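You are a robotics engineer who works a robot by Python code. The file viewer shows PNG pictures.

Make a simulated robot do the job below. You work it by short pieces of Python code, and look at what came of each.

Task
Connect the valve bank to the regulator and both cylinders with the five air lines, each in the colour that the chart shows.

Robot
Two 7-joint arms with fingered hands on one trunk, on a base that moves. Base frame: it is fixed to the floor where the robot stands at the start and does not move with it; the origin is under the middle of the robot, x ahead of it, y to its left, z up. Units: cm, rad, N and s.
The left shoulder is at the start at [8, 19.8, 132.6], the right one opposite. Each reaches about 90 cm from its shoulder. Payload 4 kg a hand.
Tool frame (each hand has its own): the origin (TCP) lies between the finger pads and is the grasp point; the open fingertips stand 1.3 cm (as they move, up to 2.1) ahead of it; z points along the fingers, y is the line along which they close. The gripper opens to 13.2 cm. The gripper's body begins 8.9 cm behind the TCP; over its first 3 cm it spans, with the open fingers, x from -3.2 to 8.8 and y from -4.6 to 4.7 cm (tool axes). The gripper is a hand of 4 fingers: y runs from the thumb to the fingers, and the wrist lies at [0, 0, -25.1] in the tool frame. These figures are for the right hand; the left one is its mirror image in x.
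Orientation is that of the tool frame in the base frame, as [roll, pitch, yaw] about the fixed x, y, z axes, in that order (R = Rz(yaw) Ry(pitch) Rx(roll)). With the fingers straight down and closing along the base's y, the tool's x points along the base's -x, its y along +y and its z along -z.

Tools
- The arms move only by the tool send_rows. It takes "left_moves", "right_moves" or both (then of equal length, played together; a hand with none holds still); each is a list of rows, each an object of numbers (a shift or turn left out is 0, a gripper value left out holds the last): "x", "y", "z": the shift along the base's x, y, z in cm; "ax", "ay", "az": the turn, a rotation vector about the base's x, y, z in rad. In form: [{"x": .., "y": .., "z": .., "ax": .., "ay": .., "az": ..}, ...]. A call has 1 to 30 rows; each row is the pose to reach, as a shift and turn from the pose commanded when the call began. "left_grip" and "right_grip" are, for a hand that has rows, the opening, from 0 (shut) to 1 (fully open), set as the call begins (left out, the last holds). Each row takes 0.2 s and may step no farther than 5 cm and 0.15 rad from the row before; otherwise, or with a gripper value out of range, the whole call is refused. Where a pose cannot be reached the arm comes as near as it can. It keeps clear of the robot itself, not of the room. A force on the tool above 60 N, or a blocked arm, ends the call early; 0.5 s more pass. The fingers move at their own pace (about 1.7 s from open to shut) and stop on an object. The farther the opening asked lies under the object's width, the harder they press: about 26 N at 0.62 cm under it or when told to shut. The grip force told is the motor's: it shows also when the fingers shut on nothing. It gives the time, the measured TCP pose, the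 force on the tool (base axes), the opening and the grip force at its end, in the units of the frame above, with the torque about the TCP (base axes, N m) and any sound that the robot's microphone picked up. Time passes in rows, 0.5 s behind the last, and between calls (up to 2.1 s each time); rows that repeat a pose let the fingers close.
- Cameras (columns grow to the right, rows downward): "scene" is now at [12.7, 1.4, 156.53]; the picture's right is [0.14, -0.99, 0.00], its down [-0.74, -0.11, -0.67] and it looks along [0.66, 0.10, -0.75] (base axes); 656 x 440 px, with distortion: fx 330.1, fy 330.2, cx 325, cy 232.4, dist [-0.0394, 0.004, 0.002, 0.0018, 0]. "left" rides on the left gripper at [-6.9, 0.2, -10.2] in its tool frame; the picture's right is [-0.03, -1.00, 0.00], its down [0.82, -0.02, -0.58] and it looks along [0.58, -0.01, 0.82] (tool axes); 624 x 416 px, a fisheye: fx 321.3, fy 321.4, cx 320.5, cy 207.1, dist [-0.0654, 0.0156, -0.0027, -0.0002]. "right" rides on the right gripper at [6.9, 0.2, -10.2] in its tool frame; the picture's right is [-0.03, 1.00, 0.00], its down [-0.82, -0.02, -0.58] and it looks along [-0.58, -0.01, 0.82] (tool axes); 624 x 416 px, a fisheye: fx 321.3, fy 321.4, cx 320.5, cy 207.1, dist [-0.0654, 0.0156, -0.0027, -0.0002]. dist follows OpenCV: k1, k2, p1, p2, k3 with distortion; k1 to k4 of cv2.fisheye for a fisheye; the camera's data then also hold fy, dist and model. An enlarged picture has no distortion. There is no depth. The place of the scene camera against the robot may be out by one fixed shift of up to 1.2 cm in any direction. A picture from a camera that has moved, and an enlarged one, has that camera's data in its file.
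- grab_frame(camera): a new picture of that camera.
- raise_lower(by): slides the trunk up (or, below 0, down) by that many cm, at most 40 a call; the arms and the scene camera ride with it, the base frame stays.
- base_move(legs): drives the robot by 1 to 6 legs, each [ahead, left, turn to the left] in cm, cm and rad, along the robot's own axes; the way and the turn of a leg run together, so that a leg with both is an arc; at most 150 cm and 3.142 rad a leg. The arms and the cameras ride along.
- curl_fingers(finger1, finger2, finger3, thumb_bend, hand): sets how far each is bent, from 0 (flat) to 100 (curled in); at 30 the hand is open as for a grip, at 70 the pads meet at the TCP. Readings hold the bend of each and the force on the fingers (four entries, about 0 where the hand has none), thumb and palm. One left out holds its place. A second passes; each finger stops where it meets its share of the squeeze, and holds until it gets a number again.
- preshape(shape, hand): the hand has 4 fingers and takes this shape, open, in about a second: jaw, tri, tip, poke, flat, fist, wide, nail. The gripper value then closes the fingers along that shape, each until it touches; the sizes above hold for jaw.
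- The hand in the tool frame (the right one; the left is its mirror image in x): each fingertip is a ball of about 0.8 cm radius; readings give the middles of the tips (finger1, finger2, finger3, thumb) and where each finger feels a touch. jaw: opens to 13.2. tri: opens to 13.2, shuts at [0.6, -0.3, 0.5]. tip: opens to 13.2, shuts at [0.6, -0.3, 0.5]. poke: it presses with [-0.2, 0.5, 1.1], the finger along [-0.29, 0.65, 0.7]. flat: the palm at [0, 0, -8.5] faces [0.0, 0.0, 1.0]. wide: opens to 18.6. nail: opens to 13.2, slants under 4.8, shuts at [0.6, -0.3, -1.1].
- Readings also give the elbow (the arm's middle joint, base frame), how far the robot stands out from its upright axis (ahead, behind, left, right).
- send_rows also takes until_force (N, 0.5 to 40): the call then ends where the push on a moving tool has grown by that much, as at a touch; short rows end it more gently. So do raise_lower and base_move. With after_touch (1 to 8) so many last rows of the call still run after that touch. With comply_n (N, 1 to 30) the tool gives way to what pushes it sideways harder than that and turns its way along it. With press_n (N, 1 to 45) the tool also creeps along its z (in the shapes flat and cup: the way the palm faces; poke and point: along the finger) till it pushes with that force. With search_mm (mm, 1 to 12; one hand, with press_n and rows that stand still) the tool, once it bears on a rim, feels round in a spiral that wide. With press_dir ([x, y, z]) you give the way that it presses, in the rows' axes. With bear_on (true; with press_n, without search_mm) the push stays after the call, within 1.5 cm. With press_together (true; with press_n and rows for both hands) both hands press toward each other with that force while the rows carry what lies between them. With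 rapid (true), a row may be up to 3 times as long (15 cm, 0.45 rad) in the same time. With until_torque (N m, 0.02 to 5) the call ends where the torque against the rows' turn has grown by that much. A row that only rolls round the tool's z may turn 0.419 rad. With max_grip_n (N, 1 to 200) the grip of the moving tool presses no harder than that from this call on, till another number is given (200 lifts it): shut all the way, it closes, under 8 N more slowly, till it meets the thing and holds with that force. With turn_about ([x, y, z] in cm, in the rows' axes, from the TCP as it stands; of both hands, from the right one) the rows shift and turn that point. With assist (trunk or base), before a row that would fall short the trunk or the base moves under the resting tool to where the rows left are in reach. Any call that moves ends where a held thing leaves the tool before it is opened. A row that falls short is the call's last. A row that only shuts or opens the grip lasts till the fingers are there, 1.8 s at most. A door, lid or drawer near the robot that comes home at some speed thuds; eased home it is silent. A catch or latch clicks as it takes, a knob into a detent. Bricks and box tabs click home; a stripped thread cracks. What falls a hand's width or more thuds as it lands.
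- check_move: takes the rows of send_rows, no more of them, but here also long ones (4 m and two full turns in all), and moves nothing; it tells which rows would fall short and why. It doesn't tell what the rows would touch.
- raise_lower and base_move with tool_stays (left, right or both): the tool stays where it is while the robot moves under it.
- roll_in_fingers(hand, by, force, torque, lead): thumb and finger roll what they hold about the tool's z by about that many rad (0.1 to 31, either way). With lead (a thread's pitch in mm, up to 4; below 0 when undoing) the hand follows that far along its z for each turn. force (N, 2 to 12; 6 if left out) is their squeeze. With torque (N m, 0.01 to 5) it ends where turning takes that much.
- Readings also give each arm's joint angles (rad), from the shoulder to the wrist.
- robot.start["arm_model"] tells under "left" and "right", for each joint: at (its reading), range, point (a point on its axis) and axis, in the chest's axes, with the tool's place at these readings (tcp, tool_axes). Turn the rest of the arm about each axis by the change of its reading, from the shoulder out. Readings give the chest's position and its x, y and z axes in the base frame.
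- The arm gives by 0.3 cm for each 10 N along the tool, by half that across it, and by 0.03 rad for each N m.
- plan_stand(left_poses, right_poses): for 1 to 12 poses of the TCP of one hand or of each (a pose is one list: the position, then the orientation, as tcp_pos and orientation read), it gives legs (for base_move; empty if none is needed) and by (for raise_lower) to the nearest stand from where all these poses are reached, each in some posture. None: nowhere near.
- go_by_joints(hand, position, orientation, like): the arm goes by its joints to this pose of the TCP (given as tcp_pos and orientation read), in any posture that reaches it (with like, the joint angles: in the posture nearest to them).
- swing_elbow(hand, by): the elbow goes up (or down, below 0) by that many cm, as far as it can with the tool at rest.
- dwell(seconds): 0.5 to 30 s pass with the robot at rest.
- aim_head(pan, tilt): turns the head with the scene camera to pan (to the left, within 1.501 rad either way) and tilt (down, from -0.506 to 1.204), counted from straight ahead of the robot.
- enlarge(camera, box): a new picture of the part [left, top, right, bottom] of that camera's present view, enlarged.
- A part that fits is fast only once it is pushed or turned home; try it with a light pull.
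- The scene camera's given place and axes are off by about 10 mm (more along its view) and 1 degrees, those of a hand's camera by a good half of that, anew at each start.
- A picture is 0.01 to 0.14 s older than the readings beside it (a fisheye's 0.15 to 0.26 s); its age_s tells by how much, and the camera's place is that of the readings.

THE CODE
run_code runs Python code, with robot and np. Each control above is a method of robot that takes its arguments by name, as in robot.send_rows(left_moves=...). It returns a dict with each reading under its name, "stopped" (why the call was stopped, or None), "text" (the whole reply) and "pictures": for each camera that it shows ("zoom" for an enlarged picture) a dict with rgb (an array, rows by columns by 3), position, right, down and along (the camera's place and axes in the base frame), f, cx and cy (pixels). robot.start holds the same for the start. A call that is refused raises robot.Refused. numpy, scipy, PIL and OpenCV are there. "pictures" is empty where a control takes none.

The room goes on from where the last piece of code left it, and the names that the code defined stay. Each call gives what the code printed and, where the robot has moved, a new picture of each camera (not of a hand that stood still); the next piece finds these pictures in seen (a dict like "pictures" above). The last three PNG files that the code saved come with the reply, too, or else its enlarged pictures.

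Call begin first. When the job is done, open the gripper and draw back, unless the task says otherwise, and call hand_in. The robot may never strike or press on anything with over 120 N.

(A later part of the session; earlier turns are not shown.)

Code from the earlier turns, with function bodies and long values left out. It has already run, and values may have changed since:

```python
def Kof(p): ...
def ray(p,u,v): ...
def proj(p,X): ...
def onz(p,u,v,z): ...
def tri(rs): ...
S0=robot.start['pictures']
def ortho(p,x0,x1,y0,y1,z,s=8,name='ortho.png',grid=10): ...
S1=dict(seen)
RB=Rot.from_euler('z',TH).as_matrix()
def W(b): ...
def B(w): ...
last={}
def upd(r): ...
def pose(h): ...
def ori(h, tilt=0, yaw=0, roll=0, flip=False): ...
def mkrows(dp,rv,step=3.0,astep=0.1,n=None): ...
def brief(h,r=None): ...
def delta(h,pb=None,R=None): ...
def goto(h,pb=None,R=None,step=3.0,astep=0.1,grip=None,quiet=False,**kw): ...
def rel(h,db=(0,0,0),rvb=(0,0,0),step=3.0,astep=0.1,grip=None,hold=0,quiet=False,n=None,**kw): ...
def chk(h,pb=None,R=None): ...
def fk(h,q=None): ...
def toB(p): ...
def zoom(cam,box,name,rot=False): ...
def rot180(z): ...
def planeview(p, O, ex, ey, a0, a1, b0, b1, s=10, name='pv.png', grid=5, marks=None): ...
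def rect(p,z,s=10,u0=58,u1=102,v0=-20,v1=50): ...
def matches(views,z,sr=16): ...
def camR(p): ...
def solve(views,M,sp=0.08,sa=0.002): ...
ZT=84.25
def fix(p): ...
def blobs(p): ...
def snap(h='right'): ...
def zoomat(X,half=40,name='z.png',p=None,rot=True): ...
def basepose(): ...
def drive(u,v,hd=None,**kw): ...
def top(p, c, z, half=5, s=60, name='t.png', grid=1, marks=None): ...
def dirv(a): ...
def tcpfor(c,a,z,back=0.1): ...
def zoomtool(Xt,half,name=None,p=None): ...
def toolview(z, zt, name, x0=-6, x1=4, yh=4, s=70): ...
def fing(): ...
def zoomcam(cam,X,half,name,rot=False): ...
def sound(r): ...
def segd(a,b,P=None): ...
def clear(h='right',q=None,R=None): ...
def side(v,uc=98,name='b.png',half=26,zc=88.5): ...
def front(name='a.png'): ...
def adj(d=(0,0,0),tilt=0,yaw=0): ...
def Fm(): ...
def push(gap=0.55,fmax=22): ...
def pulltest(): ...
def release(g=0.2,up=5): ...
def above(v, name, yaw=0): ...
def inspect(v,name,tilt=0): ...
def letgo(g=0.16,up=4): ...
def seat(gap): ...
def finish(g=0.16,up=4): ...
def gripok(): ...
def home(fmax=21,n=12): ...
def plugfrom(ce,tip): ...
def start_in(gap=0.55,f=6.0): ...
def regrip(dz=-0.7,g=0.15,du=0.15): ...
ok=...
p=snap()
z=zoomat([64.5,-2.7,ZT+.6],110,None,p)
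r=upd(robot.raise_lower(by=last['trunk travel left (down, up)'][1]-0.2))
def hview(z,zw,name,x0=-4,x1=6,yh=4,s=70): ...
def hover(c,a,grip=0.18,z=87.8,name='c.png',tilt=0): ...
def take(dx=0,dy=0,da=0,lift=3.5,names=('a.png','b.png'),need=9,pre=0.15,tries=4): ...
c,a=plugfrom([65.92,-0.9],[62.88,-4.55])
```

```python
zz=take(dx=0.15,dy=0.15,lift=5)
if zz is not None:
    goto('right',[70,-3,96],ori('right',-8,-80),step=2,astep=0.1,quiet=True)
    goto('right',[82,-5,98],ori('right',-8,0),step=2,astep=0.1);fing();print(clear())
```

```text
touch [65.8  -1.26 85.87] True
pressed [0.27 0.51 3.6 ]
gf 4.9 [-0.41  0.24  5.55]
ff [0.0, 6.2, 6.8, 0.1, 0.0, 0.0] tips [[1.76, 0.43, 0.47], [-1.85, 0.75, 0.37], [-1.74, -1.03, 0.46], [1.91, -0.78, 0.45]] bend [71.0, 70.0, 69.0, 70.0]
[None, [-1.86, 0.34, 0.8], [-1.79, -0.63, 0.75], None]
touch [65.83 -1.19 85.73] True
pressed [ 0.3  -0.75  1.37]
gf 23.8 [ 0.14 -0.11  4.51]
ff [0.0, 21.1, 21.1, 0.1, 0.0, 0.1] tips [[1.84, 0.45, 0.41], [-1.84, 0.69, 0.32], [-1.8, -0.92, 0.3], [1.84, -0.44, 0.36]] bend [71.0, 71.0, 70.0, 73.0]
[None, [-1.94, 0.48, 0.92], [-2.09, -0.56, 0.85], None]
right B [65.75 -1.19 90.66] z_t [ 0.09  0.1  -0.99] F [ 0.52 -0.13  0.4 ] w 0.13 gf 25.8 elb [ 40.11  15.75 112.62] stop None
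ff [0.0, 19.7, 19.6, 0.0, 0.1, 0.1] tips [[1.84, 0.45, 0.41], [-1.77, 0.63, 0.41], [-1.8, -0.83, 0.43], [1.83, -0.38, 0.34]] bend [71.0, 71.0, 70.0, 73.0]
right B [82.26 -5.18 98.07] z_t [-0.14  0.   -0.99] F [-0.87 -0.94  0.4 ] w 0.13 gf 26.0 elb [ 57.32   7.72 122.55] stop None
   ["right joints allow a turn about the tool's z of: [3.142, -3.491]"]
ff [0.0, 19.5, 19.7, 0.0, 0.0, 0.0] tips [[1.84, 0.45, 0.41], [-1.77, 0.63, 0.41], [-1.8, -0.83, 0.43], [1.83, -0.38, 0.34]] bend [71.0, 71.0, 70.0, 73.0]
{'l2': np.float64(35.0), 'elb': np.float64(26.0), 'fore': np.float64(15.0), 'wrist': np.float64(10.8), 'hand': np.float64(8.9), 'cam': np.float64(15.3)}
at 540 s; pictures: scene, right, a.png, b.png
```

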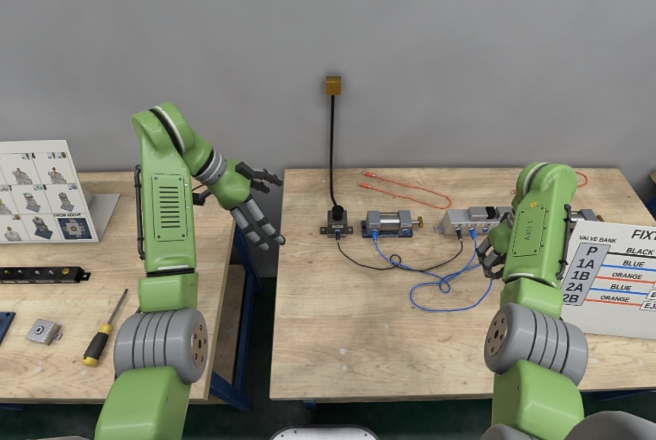

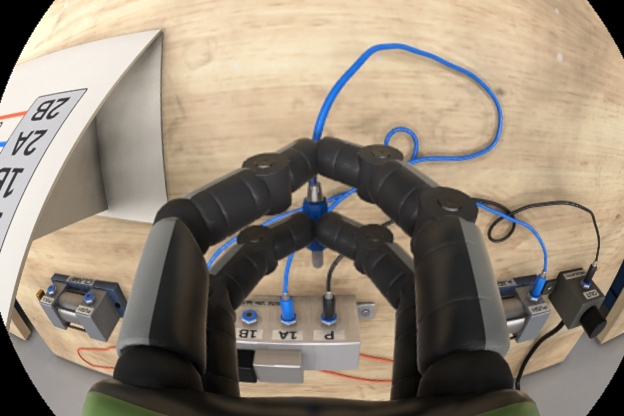

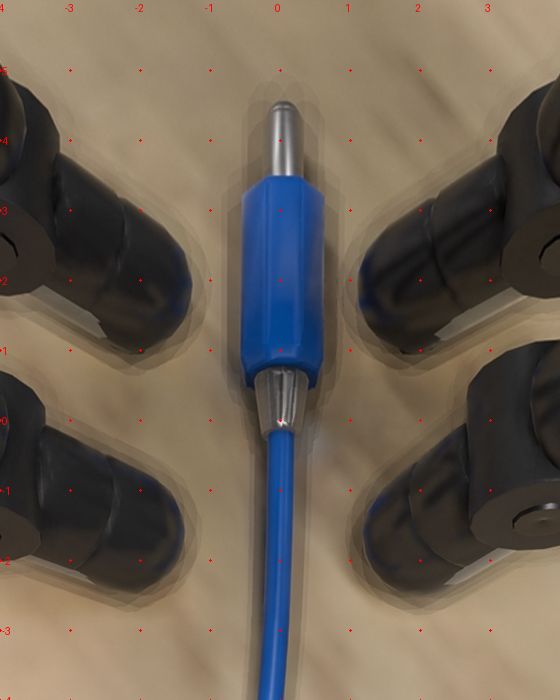

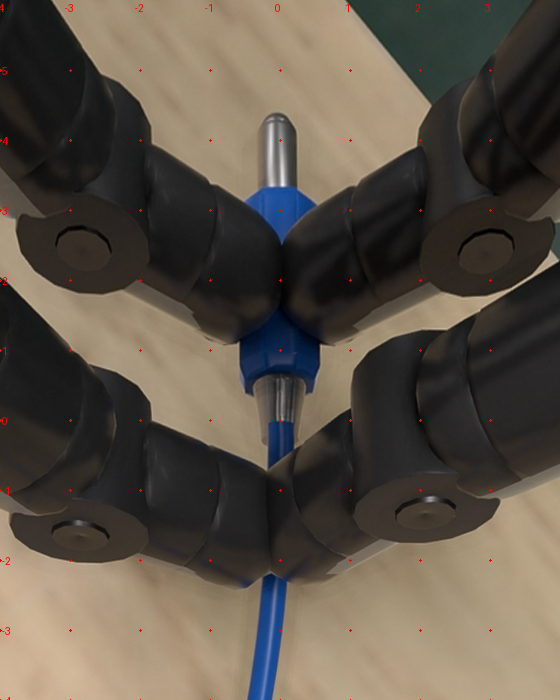

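```python
goto('right',[84,-5,101],ori('right',-8,0),step=2,quiet=True)
drive(33,16,tool_stays='both');brief('left');brief('right');print(clear())
drive(34,0,tool_stays='right');brief('left');brief('right');print(clear());fing()
```

```text
base (array([33.  , 15.96]), -0.0040000000000000036) None
left B [ 88.13  45.71 112.66] z_t [ 0.05 -0.54 -0.84] F [-0.34 -0.45 -0.4 ] w 13.23 gf 0.0 elb [ 59.73  45.43 127.31] stop None
right B [ 84.02  -4.42 100.99] z_t [-0.14 -0.   -0.99] F [0.48 0.17 0.3 ] w 0.13 gf 26.0 elb [ 56.9   -3.73 122.56] stop None
{'l2': np.float64(29.2), 'elb': np.float64(21.5), 'fore': np.float64(17.3), 'wrist': np.float64(12.6), 'hand': np.float64(9.9), 'cam': np.float64(16.1)}
base (array([33.9 ,  0.33]), -0.007000000000000006) None
left B [ 88.98  29.79 112.67] z_t [ 0.05 -0.54 -0.84] F [-0.13  0.89 -0.5 ] w 13.23 gf 0.1 elb [ 60.62  29.42 127.56] stop None
right B [ 83.97  -4.17 101.24] z_t [-0.14 -0.   -0.99] F [-0.01 -0.61 -0.1 ] w 0.13 gf 26.2 elb [ 58.33 -14.04 121.93] stop None
{'l2': np.float64(24.4), 'elb': np.float64(17.3), 'fore': np.float64(15.9), 'wrist': np.float64(12.7), 'hand': np.float64(9.9), 'cam': np.float64(16.2)}
ff [0.0, 19.7, 19.7, 0.0, 0.0, 0.0] tips [[1.84, 0.45, 0.41], [-1.77, 0.63, 0.41], [-1.8, -0.83, 0.43], [1.83, -0.38, 0.34]] bend [71.0, 71.0, 70.0, 73.0]
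at 550 s; pictures: scene, right, left
```

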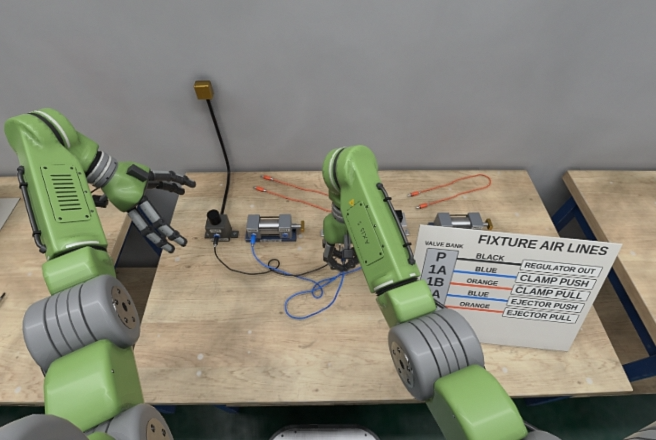

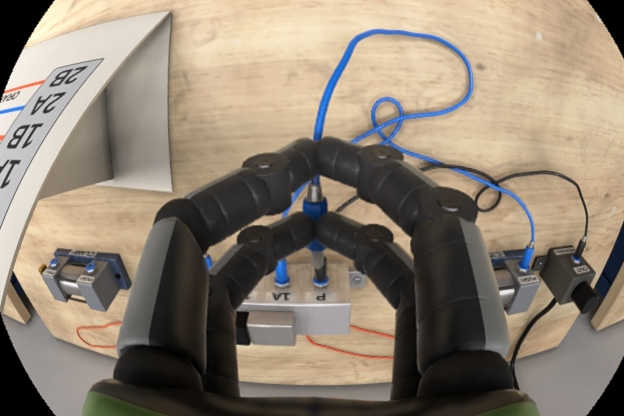

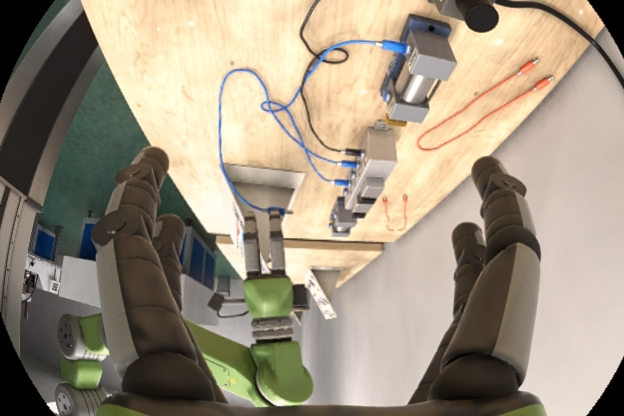

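```python
drive(34,-15,tool_stays='right');brief('left');brief('right');print(clear());fing()
upd(robot.aim_head(pan=0,tilt=1.2))
zb=zoomcam('scene',[62,-15,20],130,'a.png')
f0,f1=[fix(toB(S['right'])) for S in (S0,S1)]
print('shelf R',tri([ray(f0,131,112),ray(f1,146,103)]),'L',tri([ray(f0,450,143),ray(f1,440,131)]))
for z in (12,16,20,24): print(z,onz(f0,300,118,z),onz(f1,300,108,z))
upd(robot.aim_head(pan=-0.1,tilt=0.95))
```

```text
base (array([ 34.09, -15.05]), -0.014000000000000012) None
left B [ 89.23  14.55 112.68] z_t [ 0.05 -0.54 -0.84] F [0.45 0.37 0.1 ] w 13.23 gf 0.1 elb [ 60.72  14.35 127.58] stop None
right B [ 84.05  -4.16 101.55] z_t [-0.14 -0.   -0.99] F [-0.42 -0.57 -0.5 ] w 0.13 gf 25.2 elb [ 61.83 -21.65 123.4 ] stop None
{'l2': np.float64(21.5), 'elb': np.float64(14.7), 'fore': np.float64(14.7), 'wrist': np.float64(13.0), 'hand': np.float64(10.1), 'cam': np.float64(16.5)}
ff [0.0, 19.6, 19.8, 0.0, 0.0, 0.0] tips [[1.84, 0.45, 0.41], [-1.77, 0.63, 0.41], [-1.8, -0.83, 0.43], [1.83, -0.38, 0.34]] bend [71.0, 71.0, 70.0, 73.0]
shelf R (array([ 62.15, -61.15,  27.37]), [0.15433509018062386, 0.1543350901806195]) L (array([63.41, 37.51, 24.11]), [0.029770906752014437, 0.029770906752013254])
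12 [67.28 -8.85 12.  ] [66.95 -9.55 12.  ]
16 [65.78 -8.74 16.  ] [65.6  -9.43 16.  ]
20 [64.28 -8.64 20.  ] [64.26 -9.31 20.  ]
24 [62.79 -8.54 24.  ] [62.92 -9.19 24.  ]
at 556 s; pictures: scene, left, a.png
```

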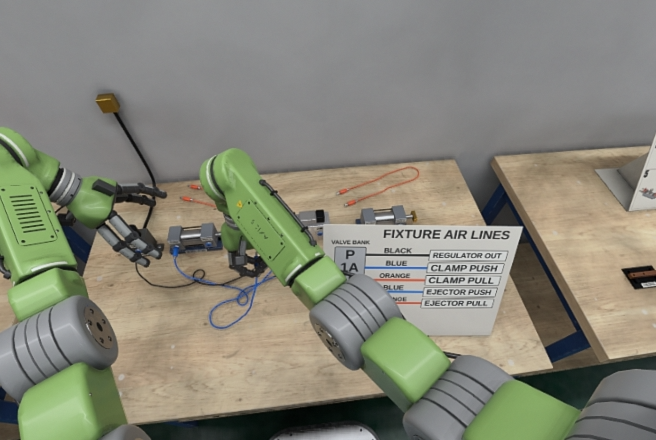

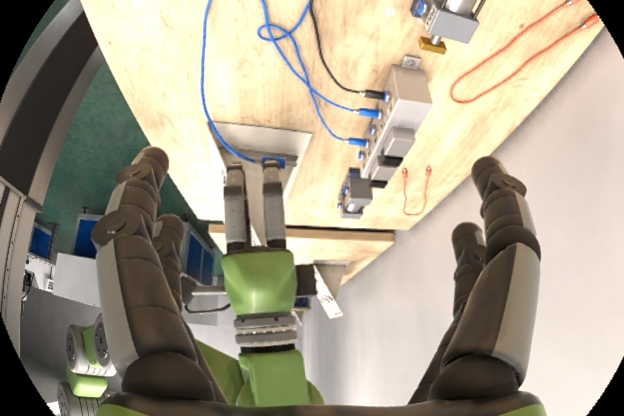

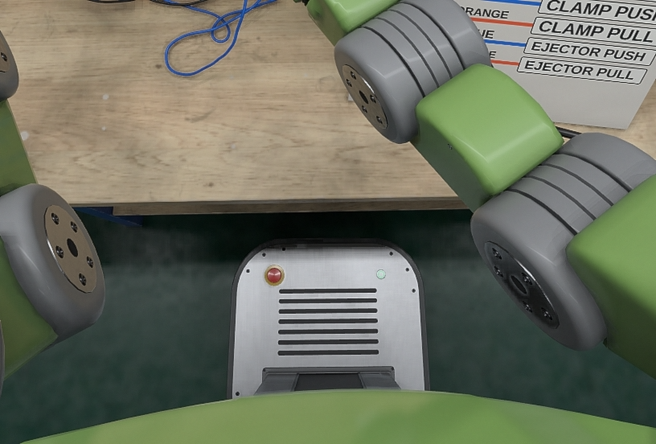

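```python
goto('right',[95,-6,104],ori('right',-8,0),step=2);print(clear())
goto('right',[97,-18,104],ori('right',-8,0),step=2);print(clear())
goto('right',[97,-28,103],ori('right',-8,0),step=2);print(clear());fing()
```

```text
right B [ 94.97  -5.82 104.23] z_t [-0.14 -0.   -0.99] F [-0.57  0.42  0.  ] w 0.13 gf 26.6 elb [ 71.2  -19.74 135.18] stop None
   ["right joints allow a turn about the tool's z of: [1.571, -4.363]"]
{'l2': np.float64(22.3), 'elb': np.float64(15.7), 'fore': np.float64(16.8), 'wrist': np.float64(15.7), 'hand': np.float64(11.0), 'cam': np.float64(13.4)}
right B [ 96.96 -18.2  103.78] z_t [-0.14 -0.   -0.99] F [-0.56 -0.28  0.2 ] w 0.13 gf 26.4 elb [ 70.4  -26.7  127.73] stop None
   ["right joints allow a turn about the tool's z of: [1.92, -4.189]"]
{'l2': np.float64(16.5), 'elb': np.float64(10.1), 'fore': np.float64(11.4), 'wrist': np.float64(11.2), 'hand': np.float64(5.0), 'cam': np.float64(4.5)}
right B [ 96.97 -27.96 103.09] z_t [-0.14  0.   -0.99] F [ 0.38  0.16 -0.5 ] w 0.13 gf 25.9 elb [ 69.66 -31.44 126.06] stop None
   ["right joints allow a turn about the tool's z of: [2.269, -3.84]"]
{'l2': np.float64(15.2), 'elb': np.float64(8.5), 'fore': np.float64(9.9), 'wrist': np.float64(11.3), 'hand': np.float64(5.9), 'cam': np.float64(4.3)}
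ff [0.1, 19.6, 19.8, 0.1, 0.0, 0.1] tips [[1.84, 0.45, 0.41], [-1.77, 0.63, 0.41], [-1.8, -0.83, 0.43], [1.83, -0.38, 0.34]] bend [71.0, 71.0, 70.0, 73.0]
at 562 s; pictures: scene, right
```

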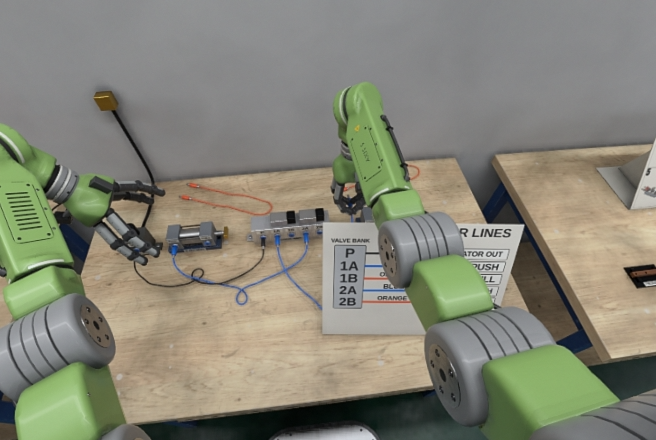

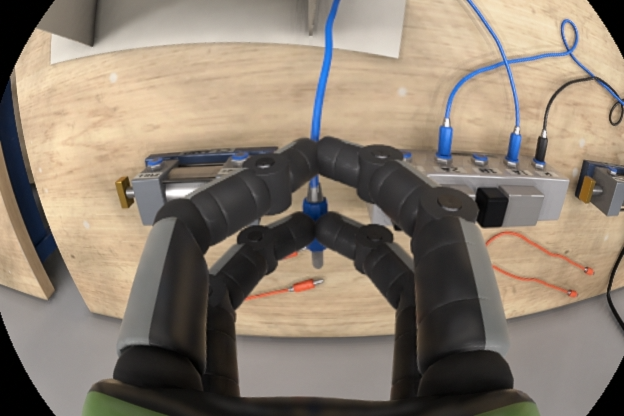

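```python
goto('left',[90,12,103],ori('left',35,-88),quiet=True)
goto('right',[96.5,-34.8,100],ori('right',-8,0),step=2);print(clear())
goto('right',[95.5,-34.8,95],ori('right',-8,0),step=1.5);print(clear())
upd(robot.dwell(seconds=0.5))
zl=zoomcam('left',[88,-30,106],110,'a.png',True)
zf=zoomat([99.7,-34.8,88.2],60,'b.png')
```

```text
right B [ 96.48 -34.85  99.88] z_t [-0.14 -0.   -0.99] F [-0.41 -0.67  0.1 ] w 0.13 gf 25.8 elb [ 69.15 -34.83 124.5 ] stop None
   ["right joints allow a turn about the tool's z of: [2.269, -3.84]"]
{'l2': np.float64(14.4), 'elb': np.float64(6.7), 'fore': np.float64(7.7), 'wrist': np.float64(9.8), 'hand': np.float64(6.6), 'cam': np.float64(2.8)}
right B [ 95.66 -34.76  95.02] z_t [-0.14 -0.   -0.99] F [ 0.56  0.28 -0.2 ] w 0.13 gf 26.4 elb [ 68.02 -34.77 122.18] stop None
   ["right joints allow a turn about the tool's z of: [2.094, -3.84]"]
{'l2': np.float64(13.9), 'elb': np.float64(4.9), 'fore': np.float64(4.3), 'wrist': np.float64(7.0), 'hand': np.float64(6.2), 'cam': np.float64(2.7)}
at 567 s; pictures: scene, right, left, a.png, b.png
```

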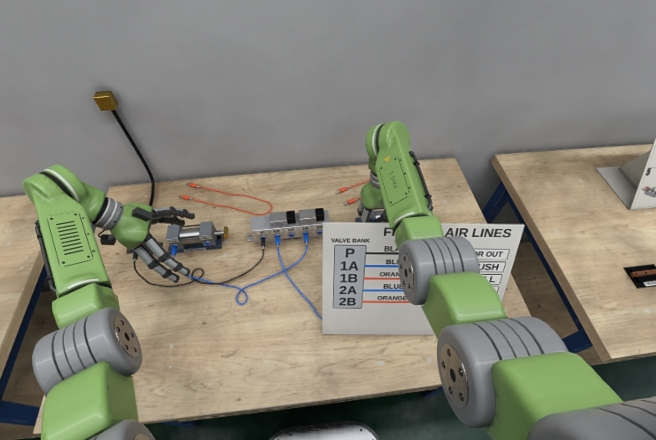

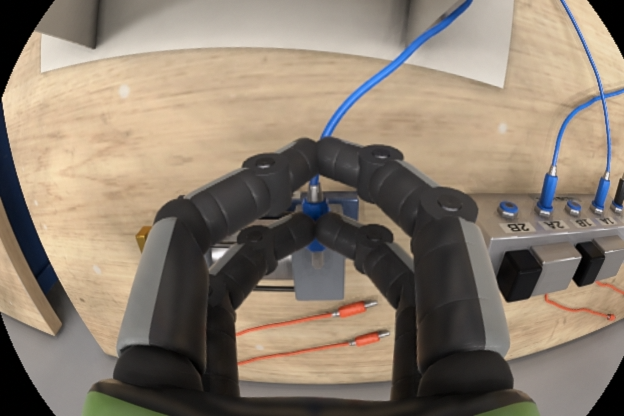

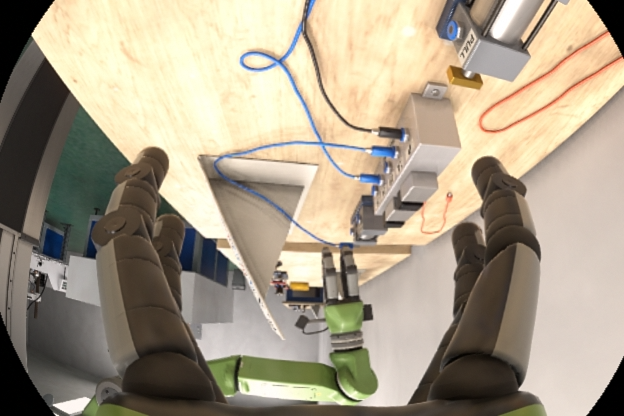

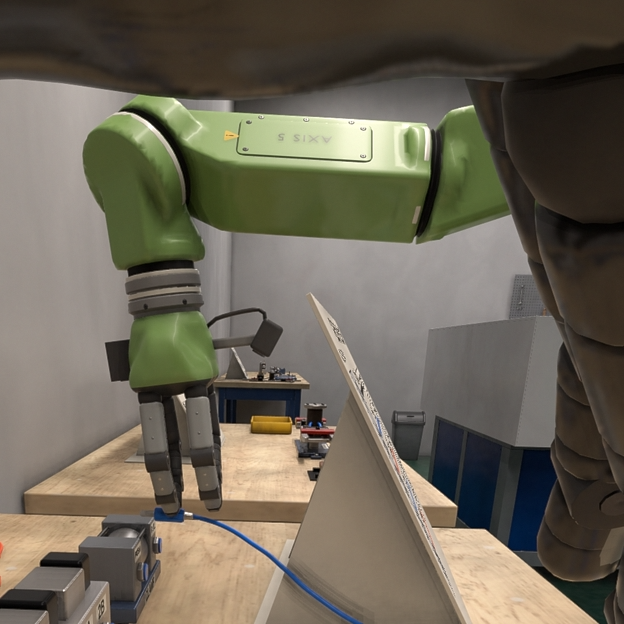

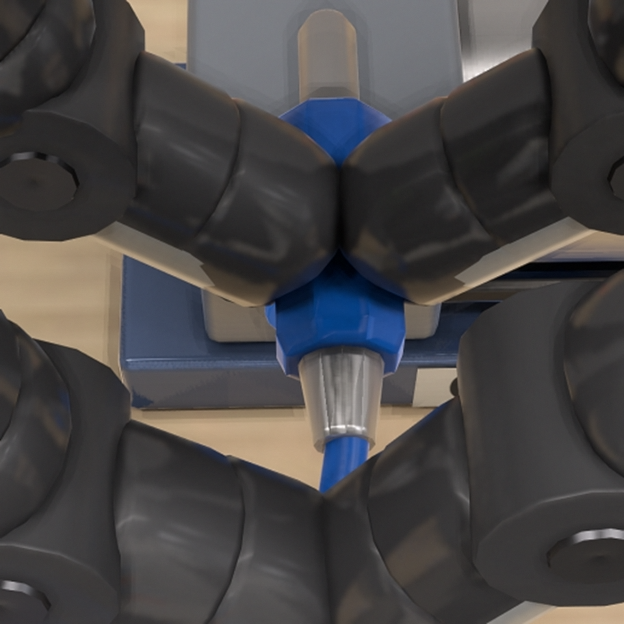

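```python
r=upd(robot.swing_elbow(hand='right',by=10));brief('right',r);print(clear(),last['right_joint angles'])
goto('right',[94.3,-34.8,92.5],ori('right',-8,0),step=1.0);print(clear(),last['right_joint angles'])
upd(robot.dwell(seconds=0.5))
zl=zoomcam('left',[88,-30,106],110,'a.png',True)
```

```text
right B [ 95.64 -34.97  95.12] z_t [-0.14 -0.   -0.99] F [ 0.21 -0.07 -0.3 ] w 0.13 gf 25.6 elb [ 69.04 -34.78 129.04] stop None
   ['right hand out of reach, approached as far as the arm can: row 1']
{'l2': np.float64(17.5), 'elb': np.float64(8.5), 'fore': np.float64(7.2), 'wrist': np.float64(7.2), 'hand': np.float64(6.4), 'cam': np.float64(2.8)} [-0.005, 0.654, 0.639, 0.106, 2.548, 1.862, 0.983]
right B [ 94.48 -34.79  92.73] z_t [-0.14  0.   -0.99] F [-0.55  0.32  0.4 ] w 0.13 gf 25.8 elb [ 68.04 -34.86 126.37] stop None
   ["right joints allow a turn about the tool's z of: [2.094, -4.014]"]
{'l2': np.float64(16.3), 'elb': np.float64(7.0), 'fore': np.float64(4.6), 'wrist': np.float64(5.7), 'hand': np.float64(5.5), 'cam': np.float64(3.0)} [-0.005, 0.574, 0.637, 0.206, 2.541, 1.885, 0.96]
at 570 s; pictures: scene, right, a.png
```

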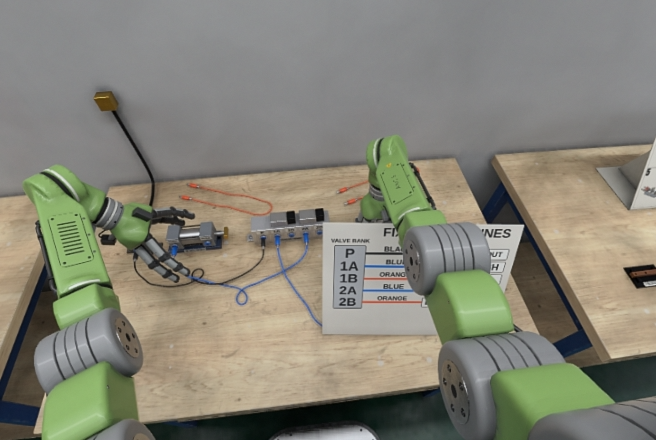

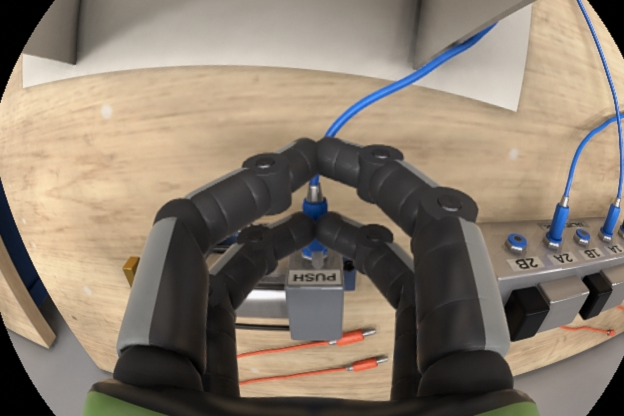

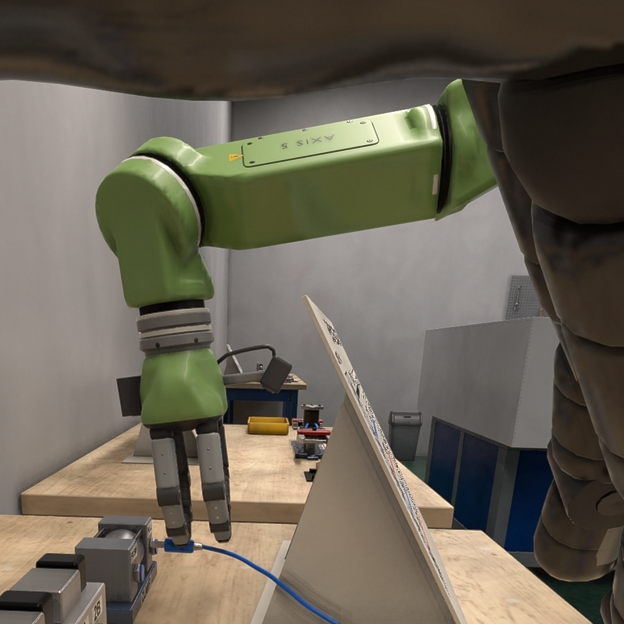

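```python
goto('right',[93.9,-34.8,89.7],ori('right',-8,0),step=1.0);print(clear(),last['right_joint angles'])
upd(robot.dwell(seconds=0.5))
zl=zoomcam('left',[88,-30,106],110,'c.png',True)
zf=front();print(zf['tcp']);zl=side(-34.8,half=30)
```

```text
right B [ 93.67 -34.78  89.63] z_t [-0.14  0.   -0.99] F [-0.33  0.15  0.7 ] w 0.13 gf 25.6 elb [ 67.51 -34.96 124.09] stop None
   ["right joints allow a turn about the tool's z of: [2.094, -4.014]"]
{'l2': np.float64(15.2), 'elb': np.float64(5.4), 'fore': np.float64(1.7), 'wrist': np.float64(5.4), 'hand': np.float64(5.5), 'cam': np.float64(4.1)} [-0.003, 0.567, 0.56, 0.25, 2.567, 1.833, 0.984]
[ 93.79 -34.81  89.67]
at 572 s; pictures: scene, right, c.png, a.png, b.png
```

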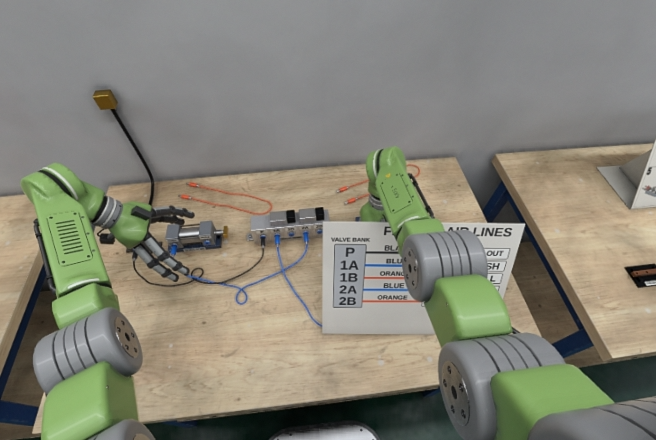

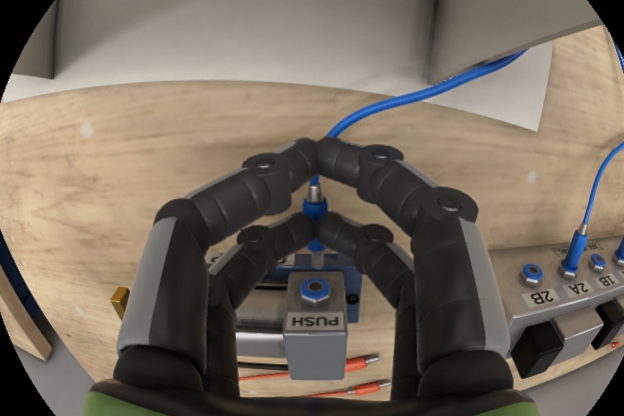

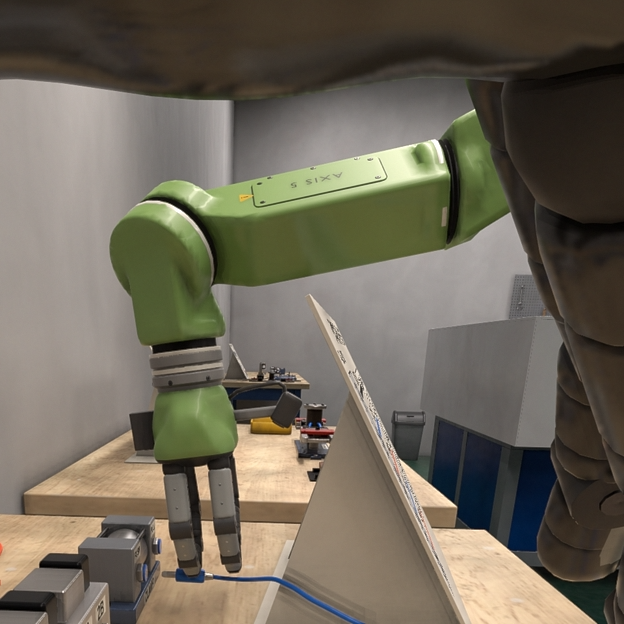

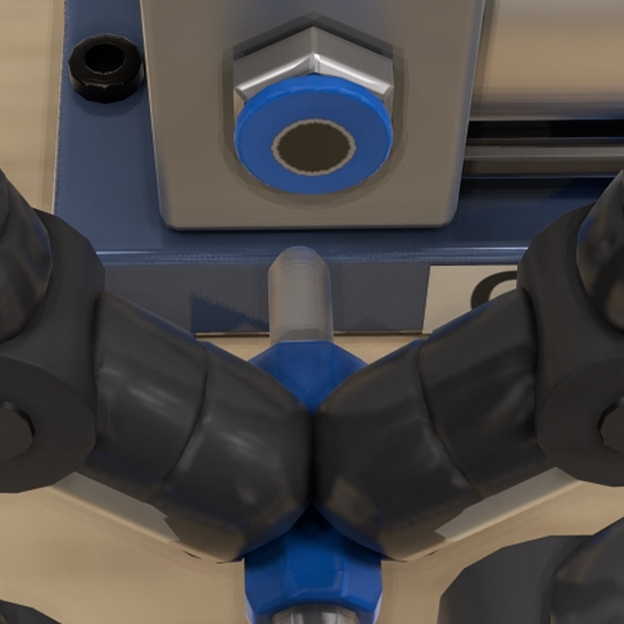

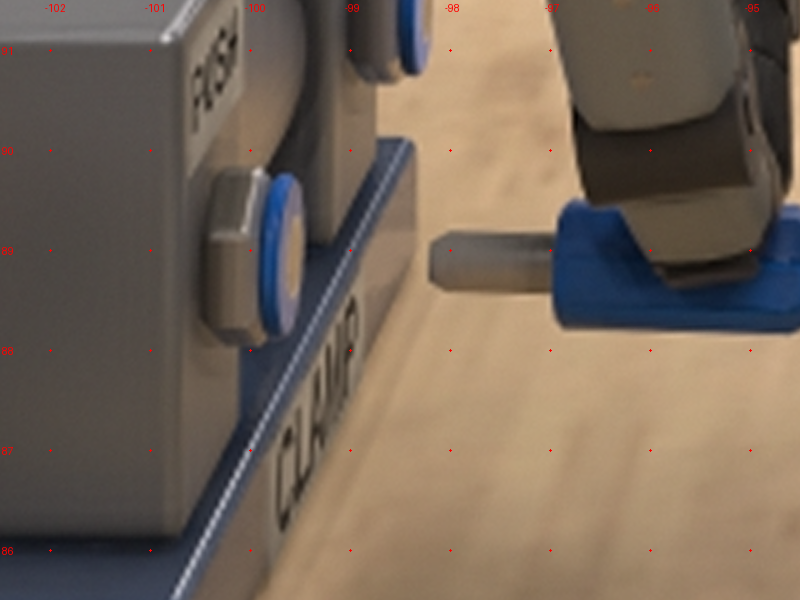

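```python
adj((0.8,-0.14,0.02));print(clear())
zf=front();zl=side(-34.95,half=30)
ok=start_in(0.55,f=5.5);print(ok,clear(),last['right_joint angles'])
zl=zoomcam('left',[88,-30,106],110,'c.png',True)
```

```text
right B [ 94.57 -34.95  89.52] z_t [-0.14  0.   -0.99] F [-0.31  0.06  0.  ] w 0.13 gf 25.7 elb [ 68.7  -35.12 124.13] stop None
{'l2': np.float64(14.6), 'elb': np.float64(4.9), 'fore': np.float64(1.8), 'wrist': np.float64(6.1), 'hand': np.float64(6.2), 'cam': np.float64(4.7)}
[ 95.31 -34.79  89.55] went 0.73 [-0.14 -0.06 -0.19] [19.9, 19.9]
[ 95.4  -35.    89.59] went 0.83 [-1.31 -1.62  0.1 ] [19.5, 21.4]
[ 95.55 -34.92  89.75] went 0.98 [-3.32 -1.84 -0.39] [19.5, 21.1]
[ 95.83 -35.05  89.61] went 1.26 [-3.77 -1.45  0.66] [19.6, 21.2]
[ 96.03 -34.96  89.58] went 1.46 [-7.07 -0.91  1.23] [20.1, 20.7]
True {'l2': np.float64(13.7), 'elb': np.float64(4.2), 'fore': np.float64(2.5), 'wrist': np.float64(7.7), 'hand': np.float64(7.8), 'cam': np.float64(6.0)} [-0.002, 0.791, 0.302, 0.26, 2.578, 1.81, 0.998]
at 578 s; pictures: scene, right, a.png, b.png, c.png
```

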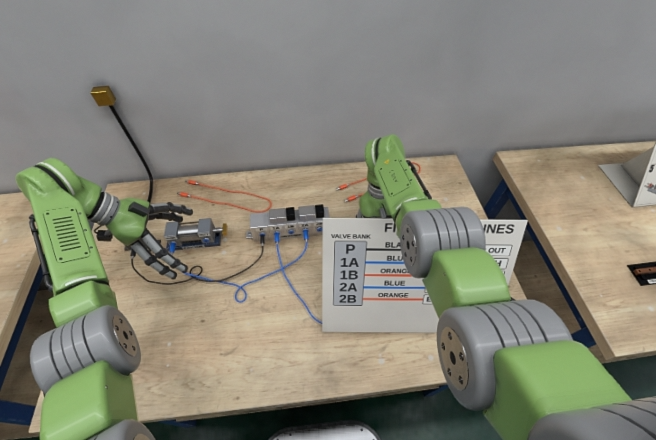

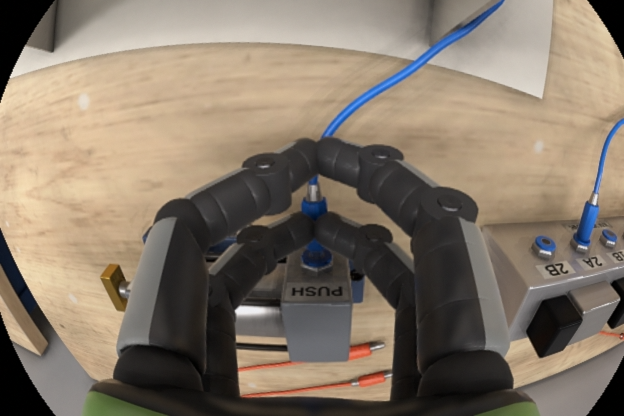

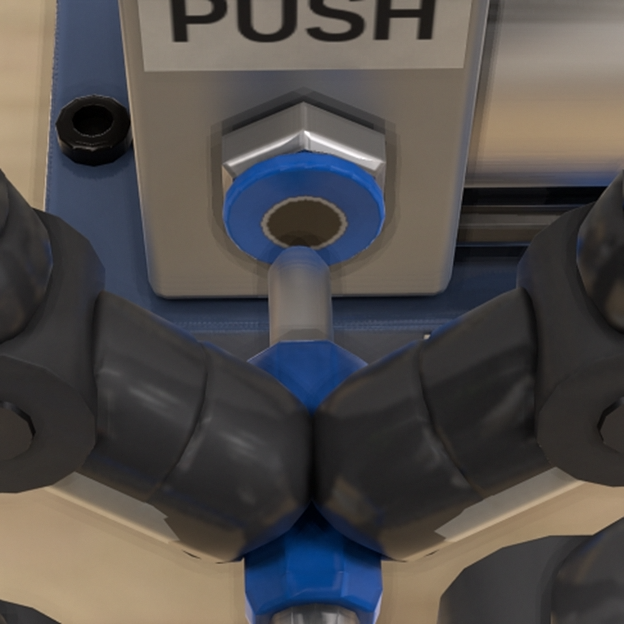

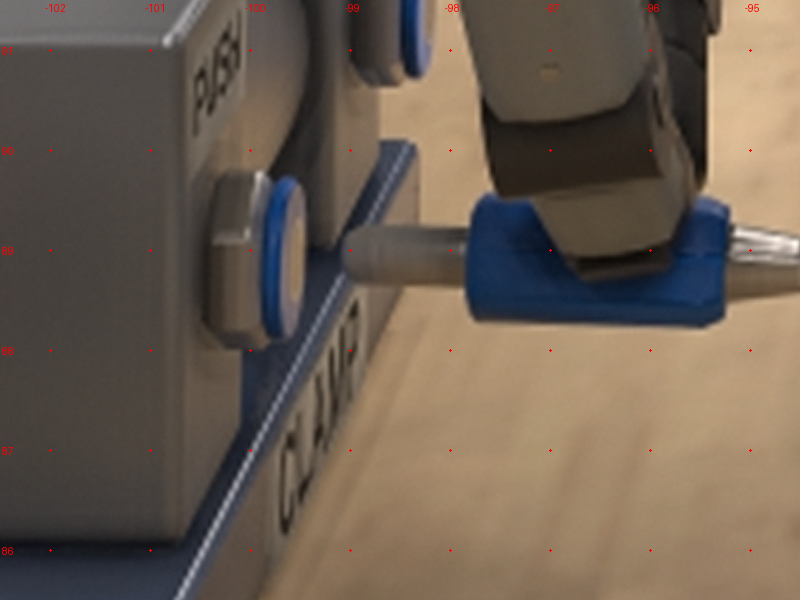

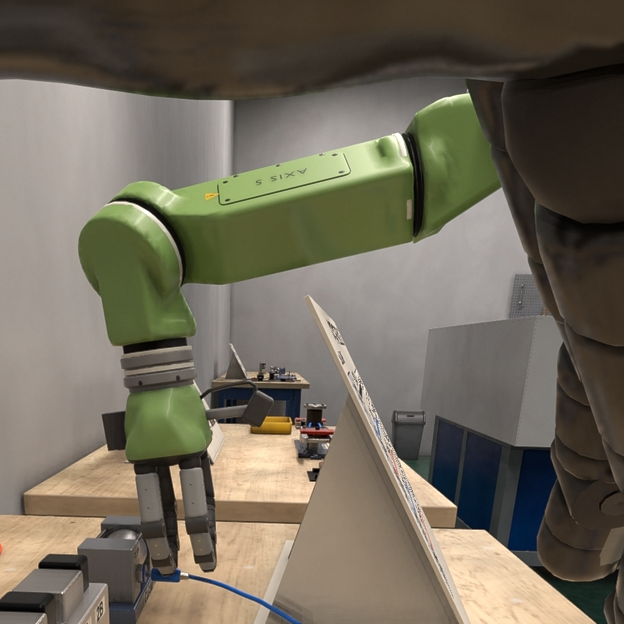

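```python
def regrip(dz=-0.7,g=0.15,du=0.05,dt=0):
    F=Fm();rel('right',(F[0]/22.+0.05,0,0),hold=2,quiet=True)
    rel('right',grip=g,hold=4,quiet=True)
    rel('right',(du,0,dz),(0,-np.radians(dt),0),step=0.4,hold=1,quiet=True)
    rel('right',grip=0,hold=6);fing();print(last.get('right_touch'))
regrip(-0.75,g=0.15,dt=2);print(clear(),last['right_joint angles'],last['chest position'])
if gripok() and clear()['fore']>0.5:
    ok=home();print(ok,clear())
    if ok: finish(g=0.16)
print(clear())
zf=zoomat([98.6,-34.95,88.2],60,'a.png');zl=side(-34.95,half=30)
```

```text
right B [ 95.81 -34.89  88.95] z_t [-0.11 -0.   -0.99] F [-0.94  0.87 -0.1 ] w 0.0 gf 26.2 elb [ 69.   -34.66 122.83] stop None
   ["right joints allow a turn about the tool's z of: [2.094, -4.014]"]
ff [0.1, 24.0, 23.8, 0.1, 0.0, 0.0] tips [[1.84, 0.6, 0.37], [-1.75, 0.99, 0.49], [-1.74, -1.16, 0.46], [1.76, -0.24, 0.31]] bend [71.0, 69.0, 68.0, 71.0]
[None, [-1.85, 0.42, 0.58], [-1.85, -0.71, 0.55], None]
{'l2': np.float64(13.6), 'elb': np.float64(3.9), 'fore': np.float64(1.2), 'wrist': np.float64(6.9), 'hand': np.float64(7.0), 'cam': np.float64(5.9)} [-0.005, 0.67, 0.389, 0.347, 2.566, 1.826, 0.993] [32.03, -19.64, 140.99]
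[ 95.85 -34.92  88.9 ] went 0.04 [-5.69  1.09  0.79] [] [24.6, 23.9]
[ 96.03 -34.85  88.7 ] went 0.23 [-9.73  1.01  1.16] [] [25.1, 24.0]
[ 96.2  -34.8   88.94] went 0.39 [-12.91   0.76   2.29] [] [25.1, 24.3]
[ 96.61 -34.89  88.86] went 0.81 [-11.14   0.29   2.34] [] [24.6, 24.7]
[ 96.59 -34.73  88.8 ] went 0.78 [-16.18  -0.23   4.52] [] [25.0, 25.4]
[ 96.73 -34.72  88.74] went 0.92 [-20.02  -0.46   5.78] [] [25.1, 25.6]
[ 96.93 -34.81  88.77] went 1.12 [-21.14  -0.57   4.99] [] [25.0, 25.8]
True {'l2': np.float64(13.6), 'elb': np.float64(4.1), 'fore': np.float64(2.4), 'wrist': np.float64(8.1), 'hand': np.float64(8.3), 'cam': np.float64(7.0)}
eased [-4.37  0.5   0.01]
pull [ 96.86 -34.84  88.81] [ 2.63  1.79 -0.44]
home [ 96.94 -34.9   88.76] [-17.79   0.96   5.34]
eased [-2.81  0.98  1.17]
ff [0.0, 0.0, 0.0, 0.0, 0.0, 0.1] tips [[1.77, 1.84, 0.5], [-1.82, 1.86, 0.49], [-1.87, -1.85, 0.44], [1.83, -1.93, 0.59]] bend [64.0, 63.0, 63.0, 63.0]
right B [ 96.86 -34.92  92.96] z_t [-0.1  -0.   -0.99] F [0.45 0.37 0.8 ] w 2.21 gf 0.0 elb [ 68.92 -34.77 123.54] stop None
   ["right joints allow a turn about the tool's z of: [2.094, -4.014]"]
{'l2': np.float64(14.0), 'elb': np.float64(4.8), 'fore': np.float64(3.8), 'wrist': np.float64(7.5), 'hand': np.float64(7.4), 'cam': np.float64(4.8)}
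at 603 s; pictures: scene, right, a.png, b.png
```

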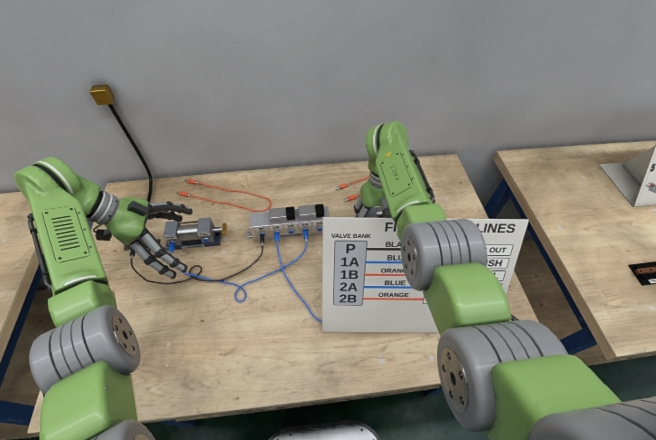

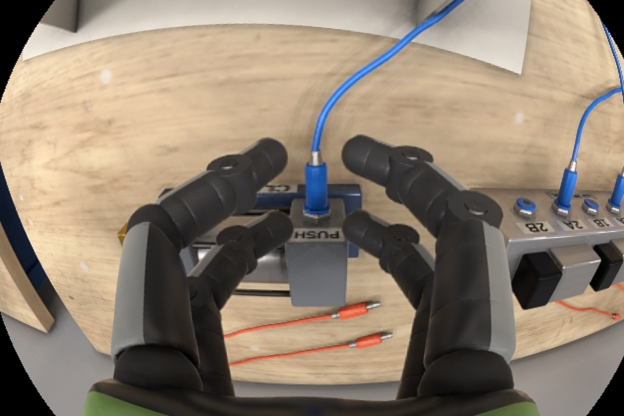

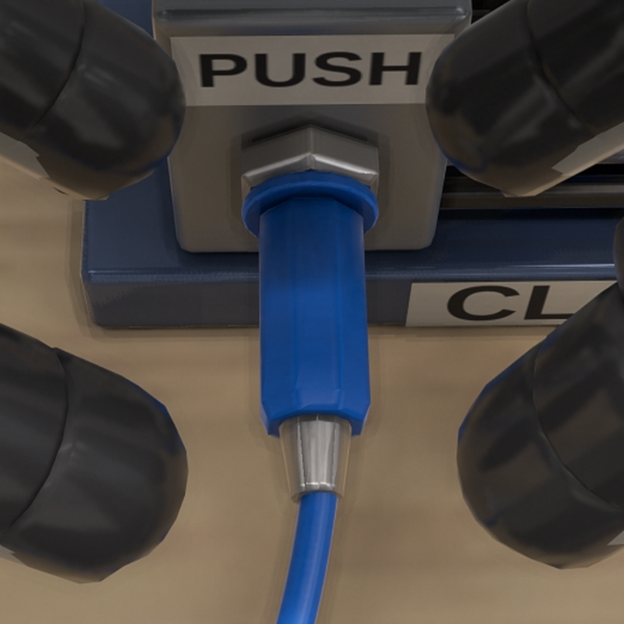

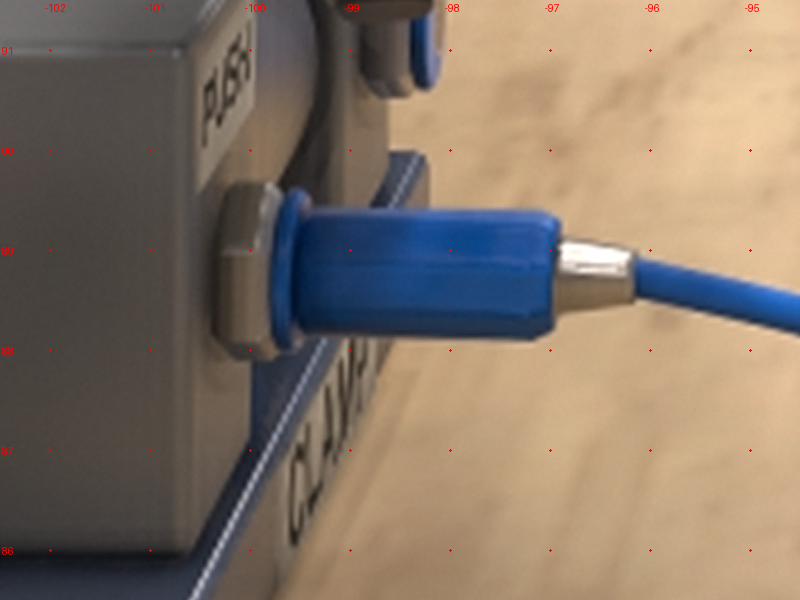

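```python
goto('right',[97.5,-34.9,104],ori('right',-5,0),step=2);print(clear())
goto('right',[100,-30,120],ori('right',25,0),step=2.5,grip=0.3);print(clear())
goto('left',[84,22,112],ori('left',35,-70),astep=0.12)
goto('left',[72,30,114],ori('left',35,0),astep=0.12)
print(last['chest position'],last['stands out'])
```

```text
right B [ 97.4  -34.96 104.07] z_t [-0.09  0.01 -1.  ] F [ 0.14 -0.28 -0.6 ] w 2.21 gf 0.0 elb [ 68.76 -34.93 128.23] stop None
   ["right joints allow a turn about the tool's z of: [2.443, -3.84]"]
{'l2': np.float64(17.1), 'elb': np.float64(10.3), 'fore': np.float64(11.6), 'wrist': np.float64(12.3), 'hand': np.float64(6.8), 'cam': np.float64(5.3)}
right B [100.12 -30.01 119.9 ] z_t [ 0.42 -0.   -0.91] F [-0.47 -0.27  0.2 ] w 3.98 gf 0.2 elb [ 63.32 -32.49 126.75] stop None
   ["right joints allow a turn about the tool's z of: [2.618, -4.014]"]
{'l2': np.float64(20.6), 'elb': np.float64(16.8), 'fore': np.float64(18.6), 'wrist': np.float64(21.4), 'hand': np.float64(12.5), 'cam': np.float64(14.5)}
left B [ 84.08  22.12 112.11] z_t [ 0.2  -0.54 -0.82] F [ 0.34 -0.25  0.  ] w 13.23 gf 0.0 elb [ 55.9   16.07 125.82] stop None
   ["left joints allow a turn about the tool's z of: [1.745, -4.363]"]
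left B [ 72.02  30.09 113.96] z_t [ 0.58 -0.   -0.82] F [ 0.23 -0.88 -0.2 ] w 13.23 gf 0.1 elb [ 44.75   9.31 115.98] stop None
   ["left joints allow a turn about the tool's z of: [2.967, -3.316]"]
[31.89, -19.56, 142.42] [69.2, 27.5, 53.7, 27.5]
at 611 s; pictures: scene, right, left
```

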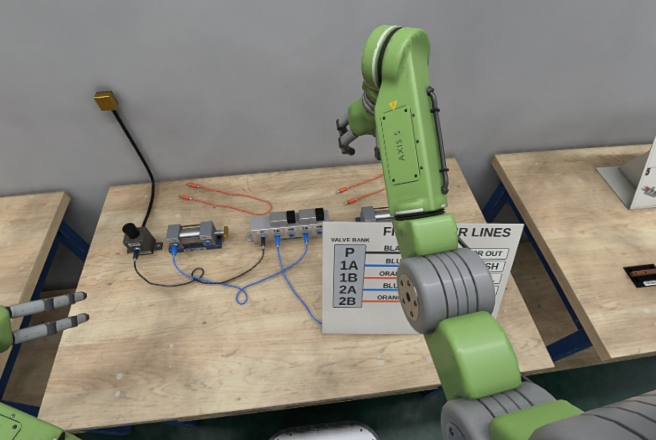

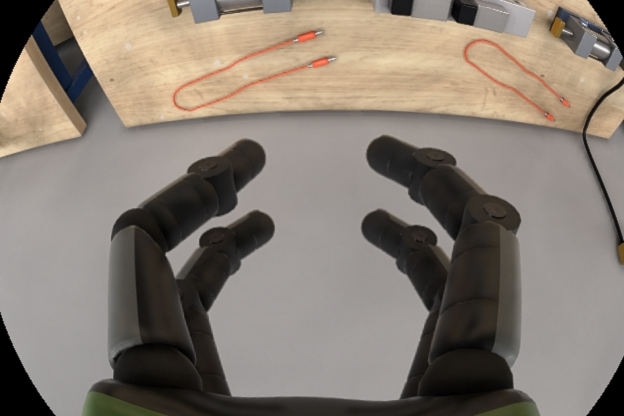

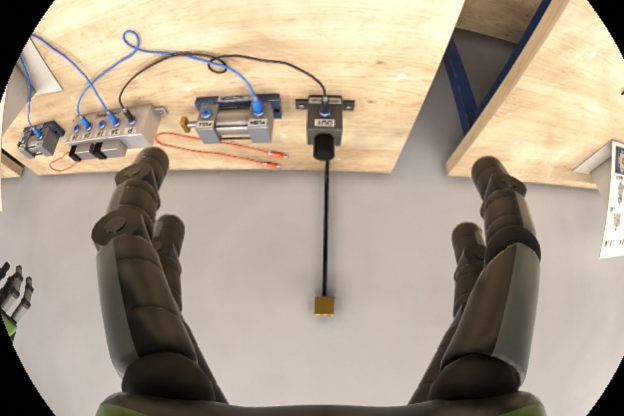

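```python
drive(31,-30,tool_stays='right');brief('right');print(clear())
drive(31,-30,hd=np.radians(68),tool_stays='right');brief('right');brief('left');print(clear(),fk('right')[1])
upd(robot.aim_head(pan=-1.15,tilt=0.85))
```

```text
base (array([ 31.01, -29.9 ]), -0.01200000000000001) None
right B [100.06 -29.73 119.96] z_t [ 0.43 -0.   -0.9 ] F [ 0.07  0.21 -0.1 ] w 3.98 gf 0.1 elb [ 63.22 -39.93 129.66] stop None
{'l2': np.float64(21.9), 'elb': np.float64(18.4), 'fore': np.float64(20.2), 'wrist': np.float64(21.4), 'hand': np.float64(12.5), 'cam': np.float64(14.5)}
base (array([ 30.72, -30.09]), 1.174) None
right B [ 99.85 -31.13 119.92] z_t [ 0.43 -0.   -0.91] F [ 0.6  -0.62  0.4 ] w 3.98 gf 0.0 elb [ 65.17 -30.47 123.83] stop None
left B [  3.78  22.03 113.98] z_t [ 0.22  0.53 -0.82] F [ 0.14 -0.99 -0.3 ] w 13.23 gf 0.0 elb [ 12.88 -11.27 116.36] stop None
{'l2': np.float64(17.9), 'elb': np.float64(14.6), 'fore': np.float64(16.4), 'wrist': np.float64(21.2), 'hand': np.float64(12.3), 'cam': np.float64(14.2)} [ 52.29 -30.27 143.16]
at 627 s; pictures: scene, right, left
```

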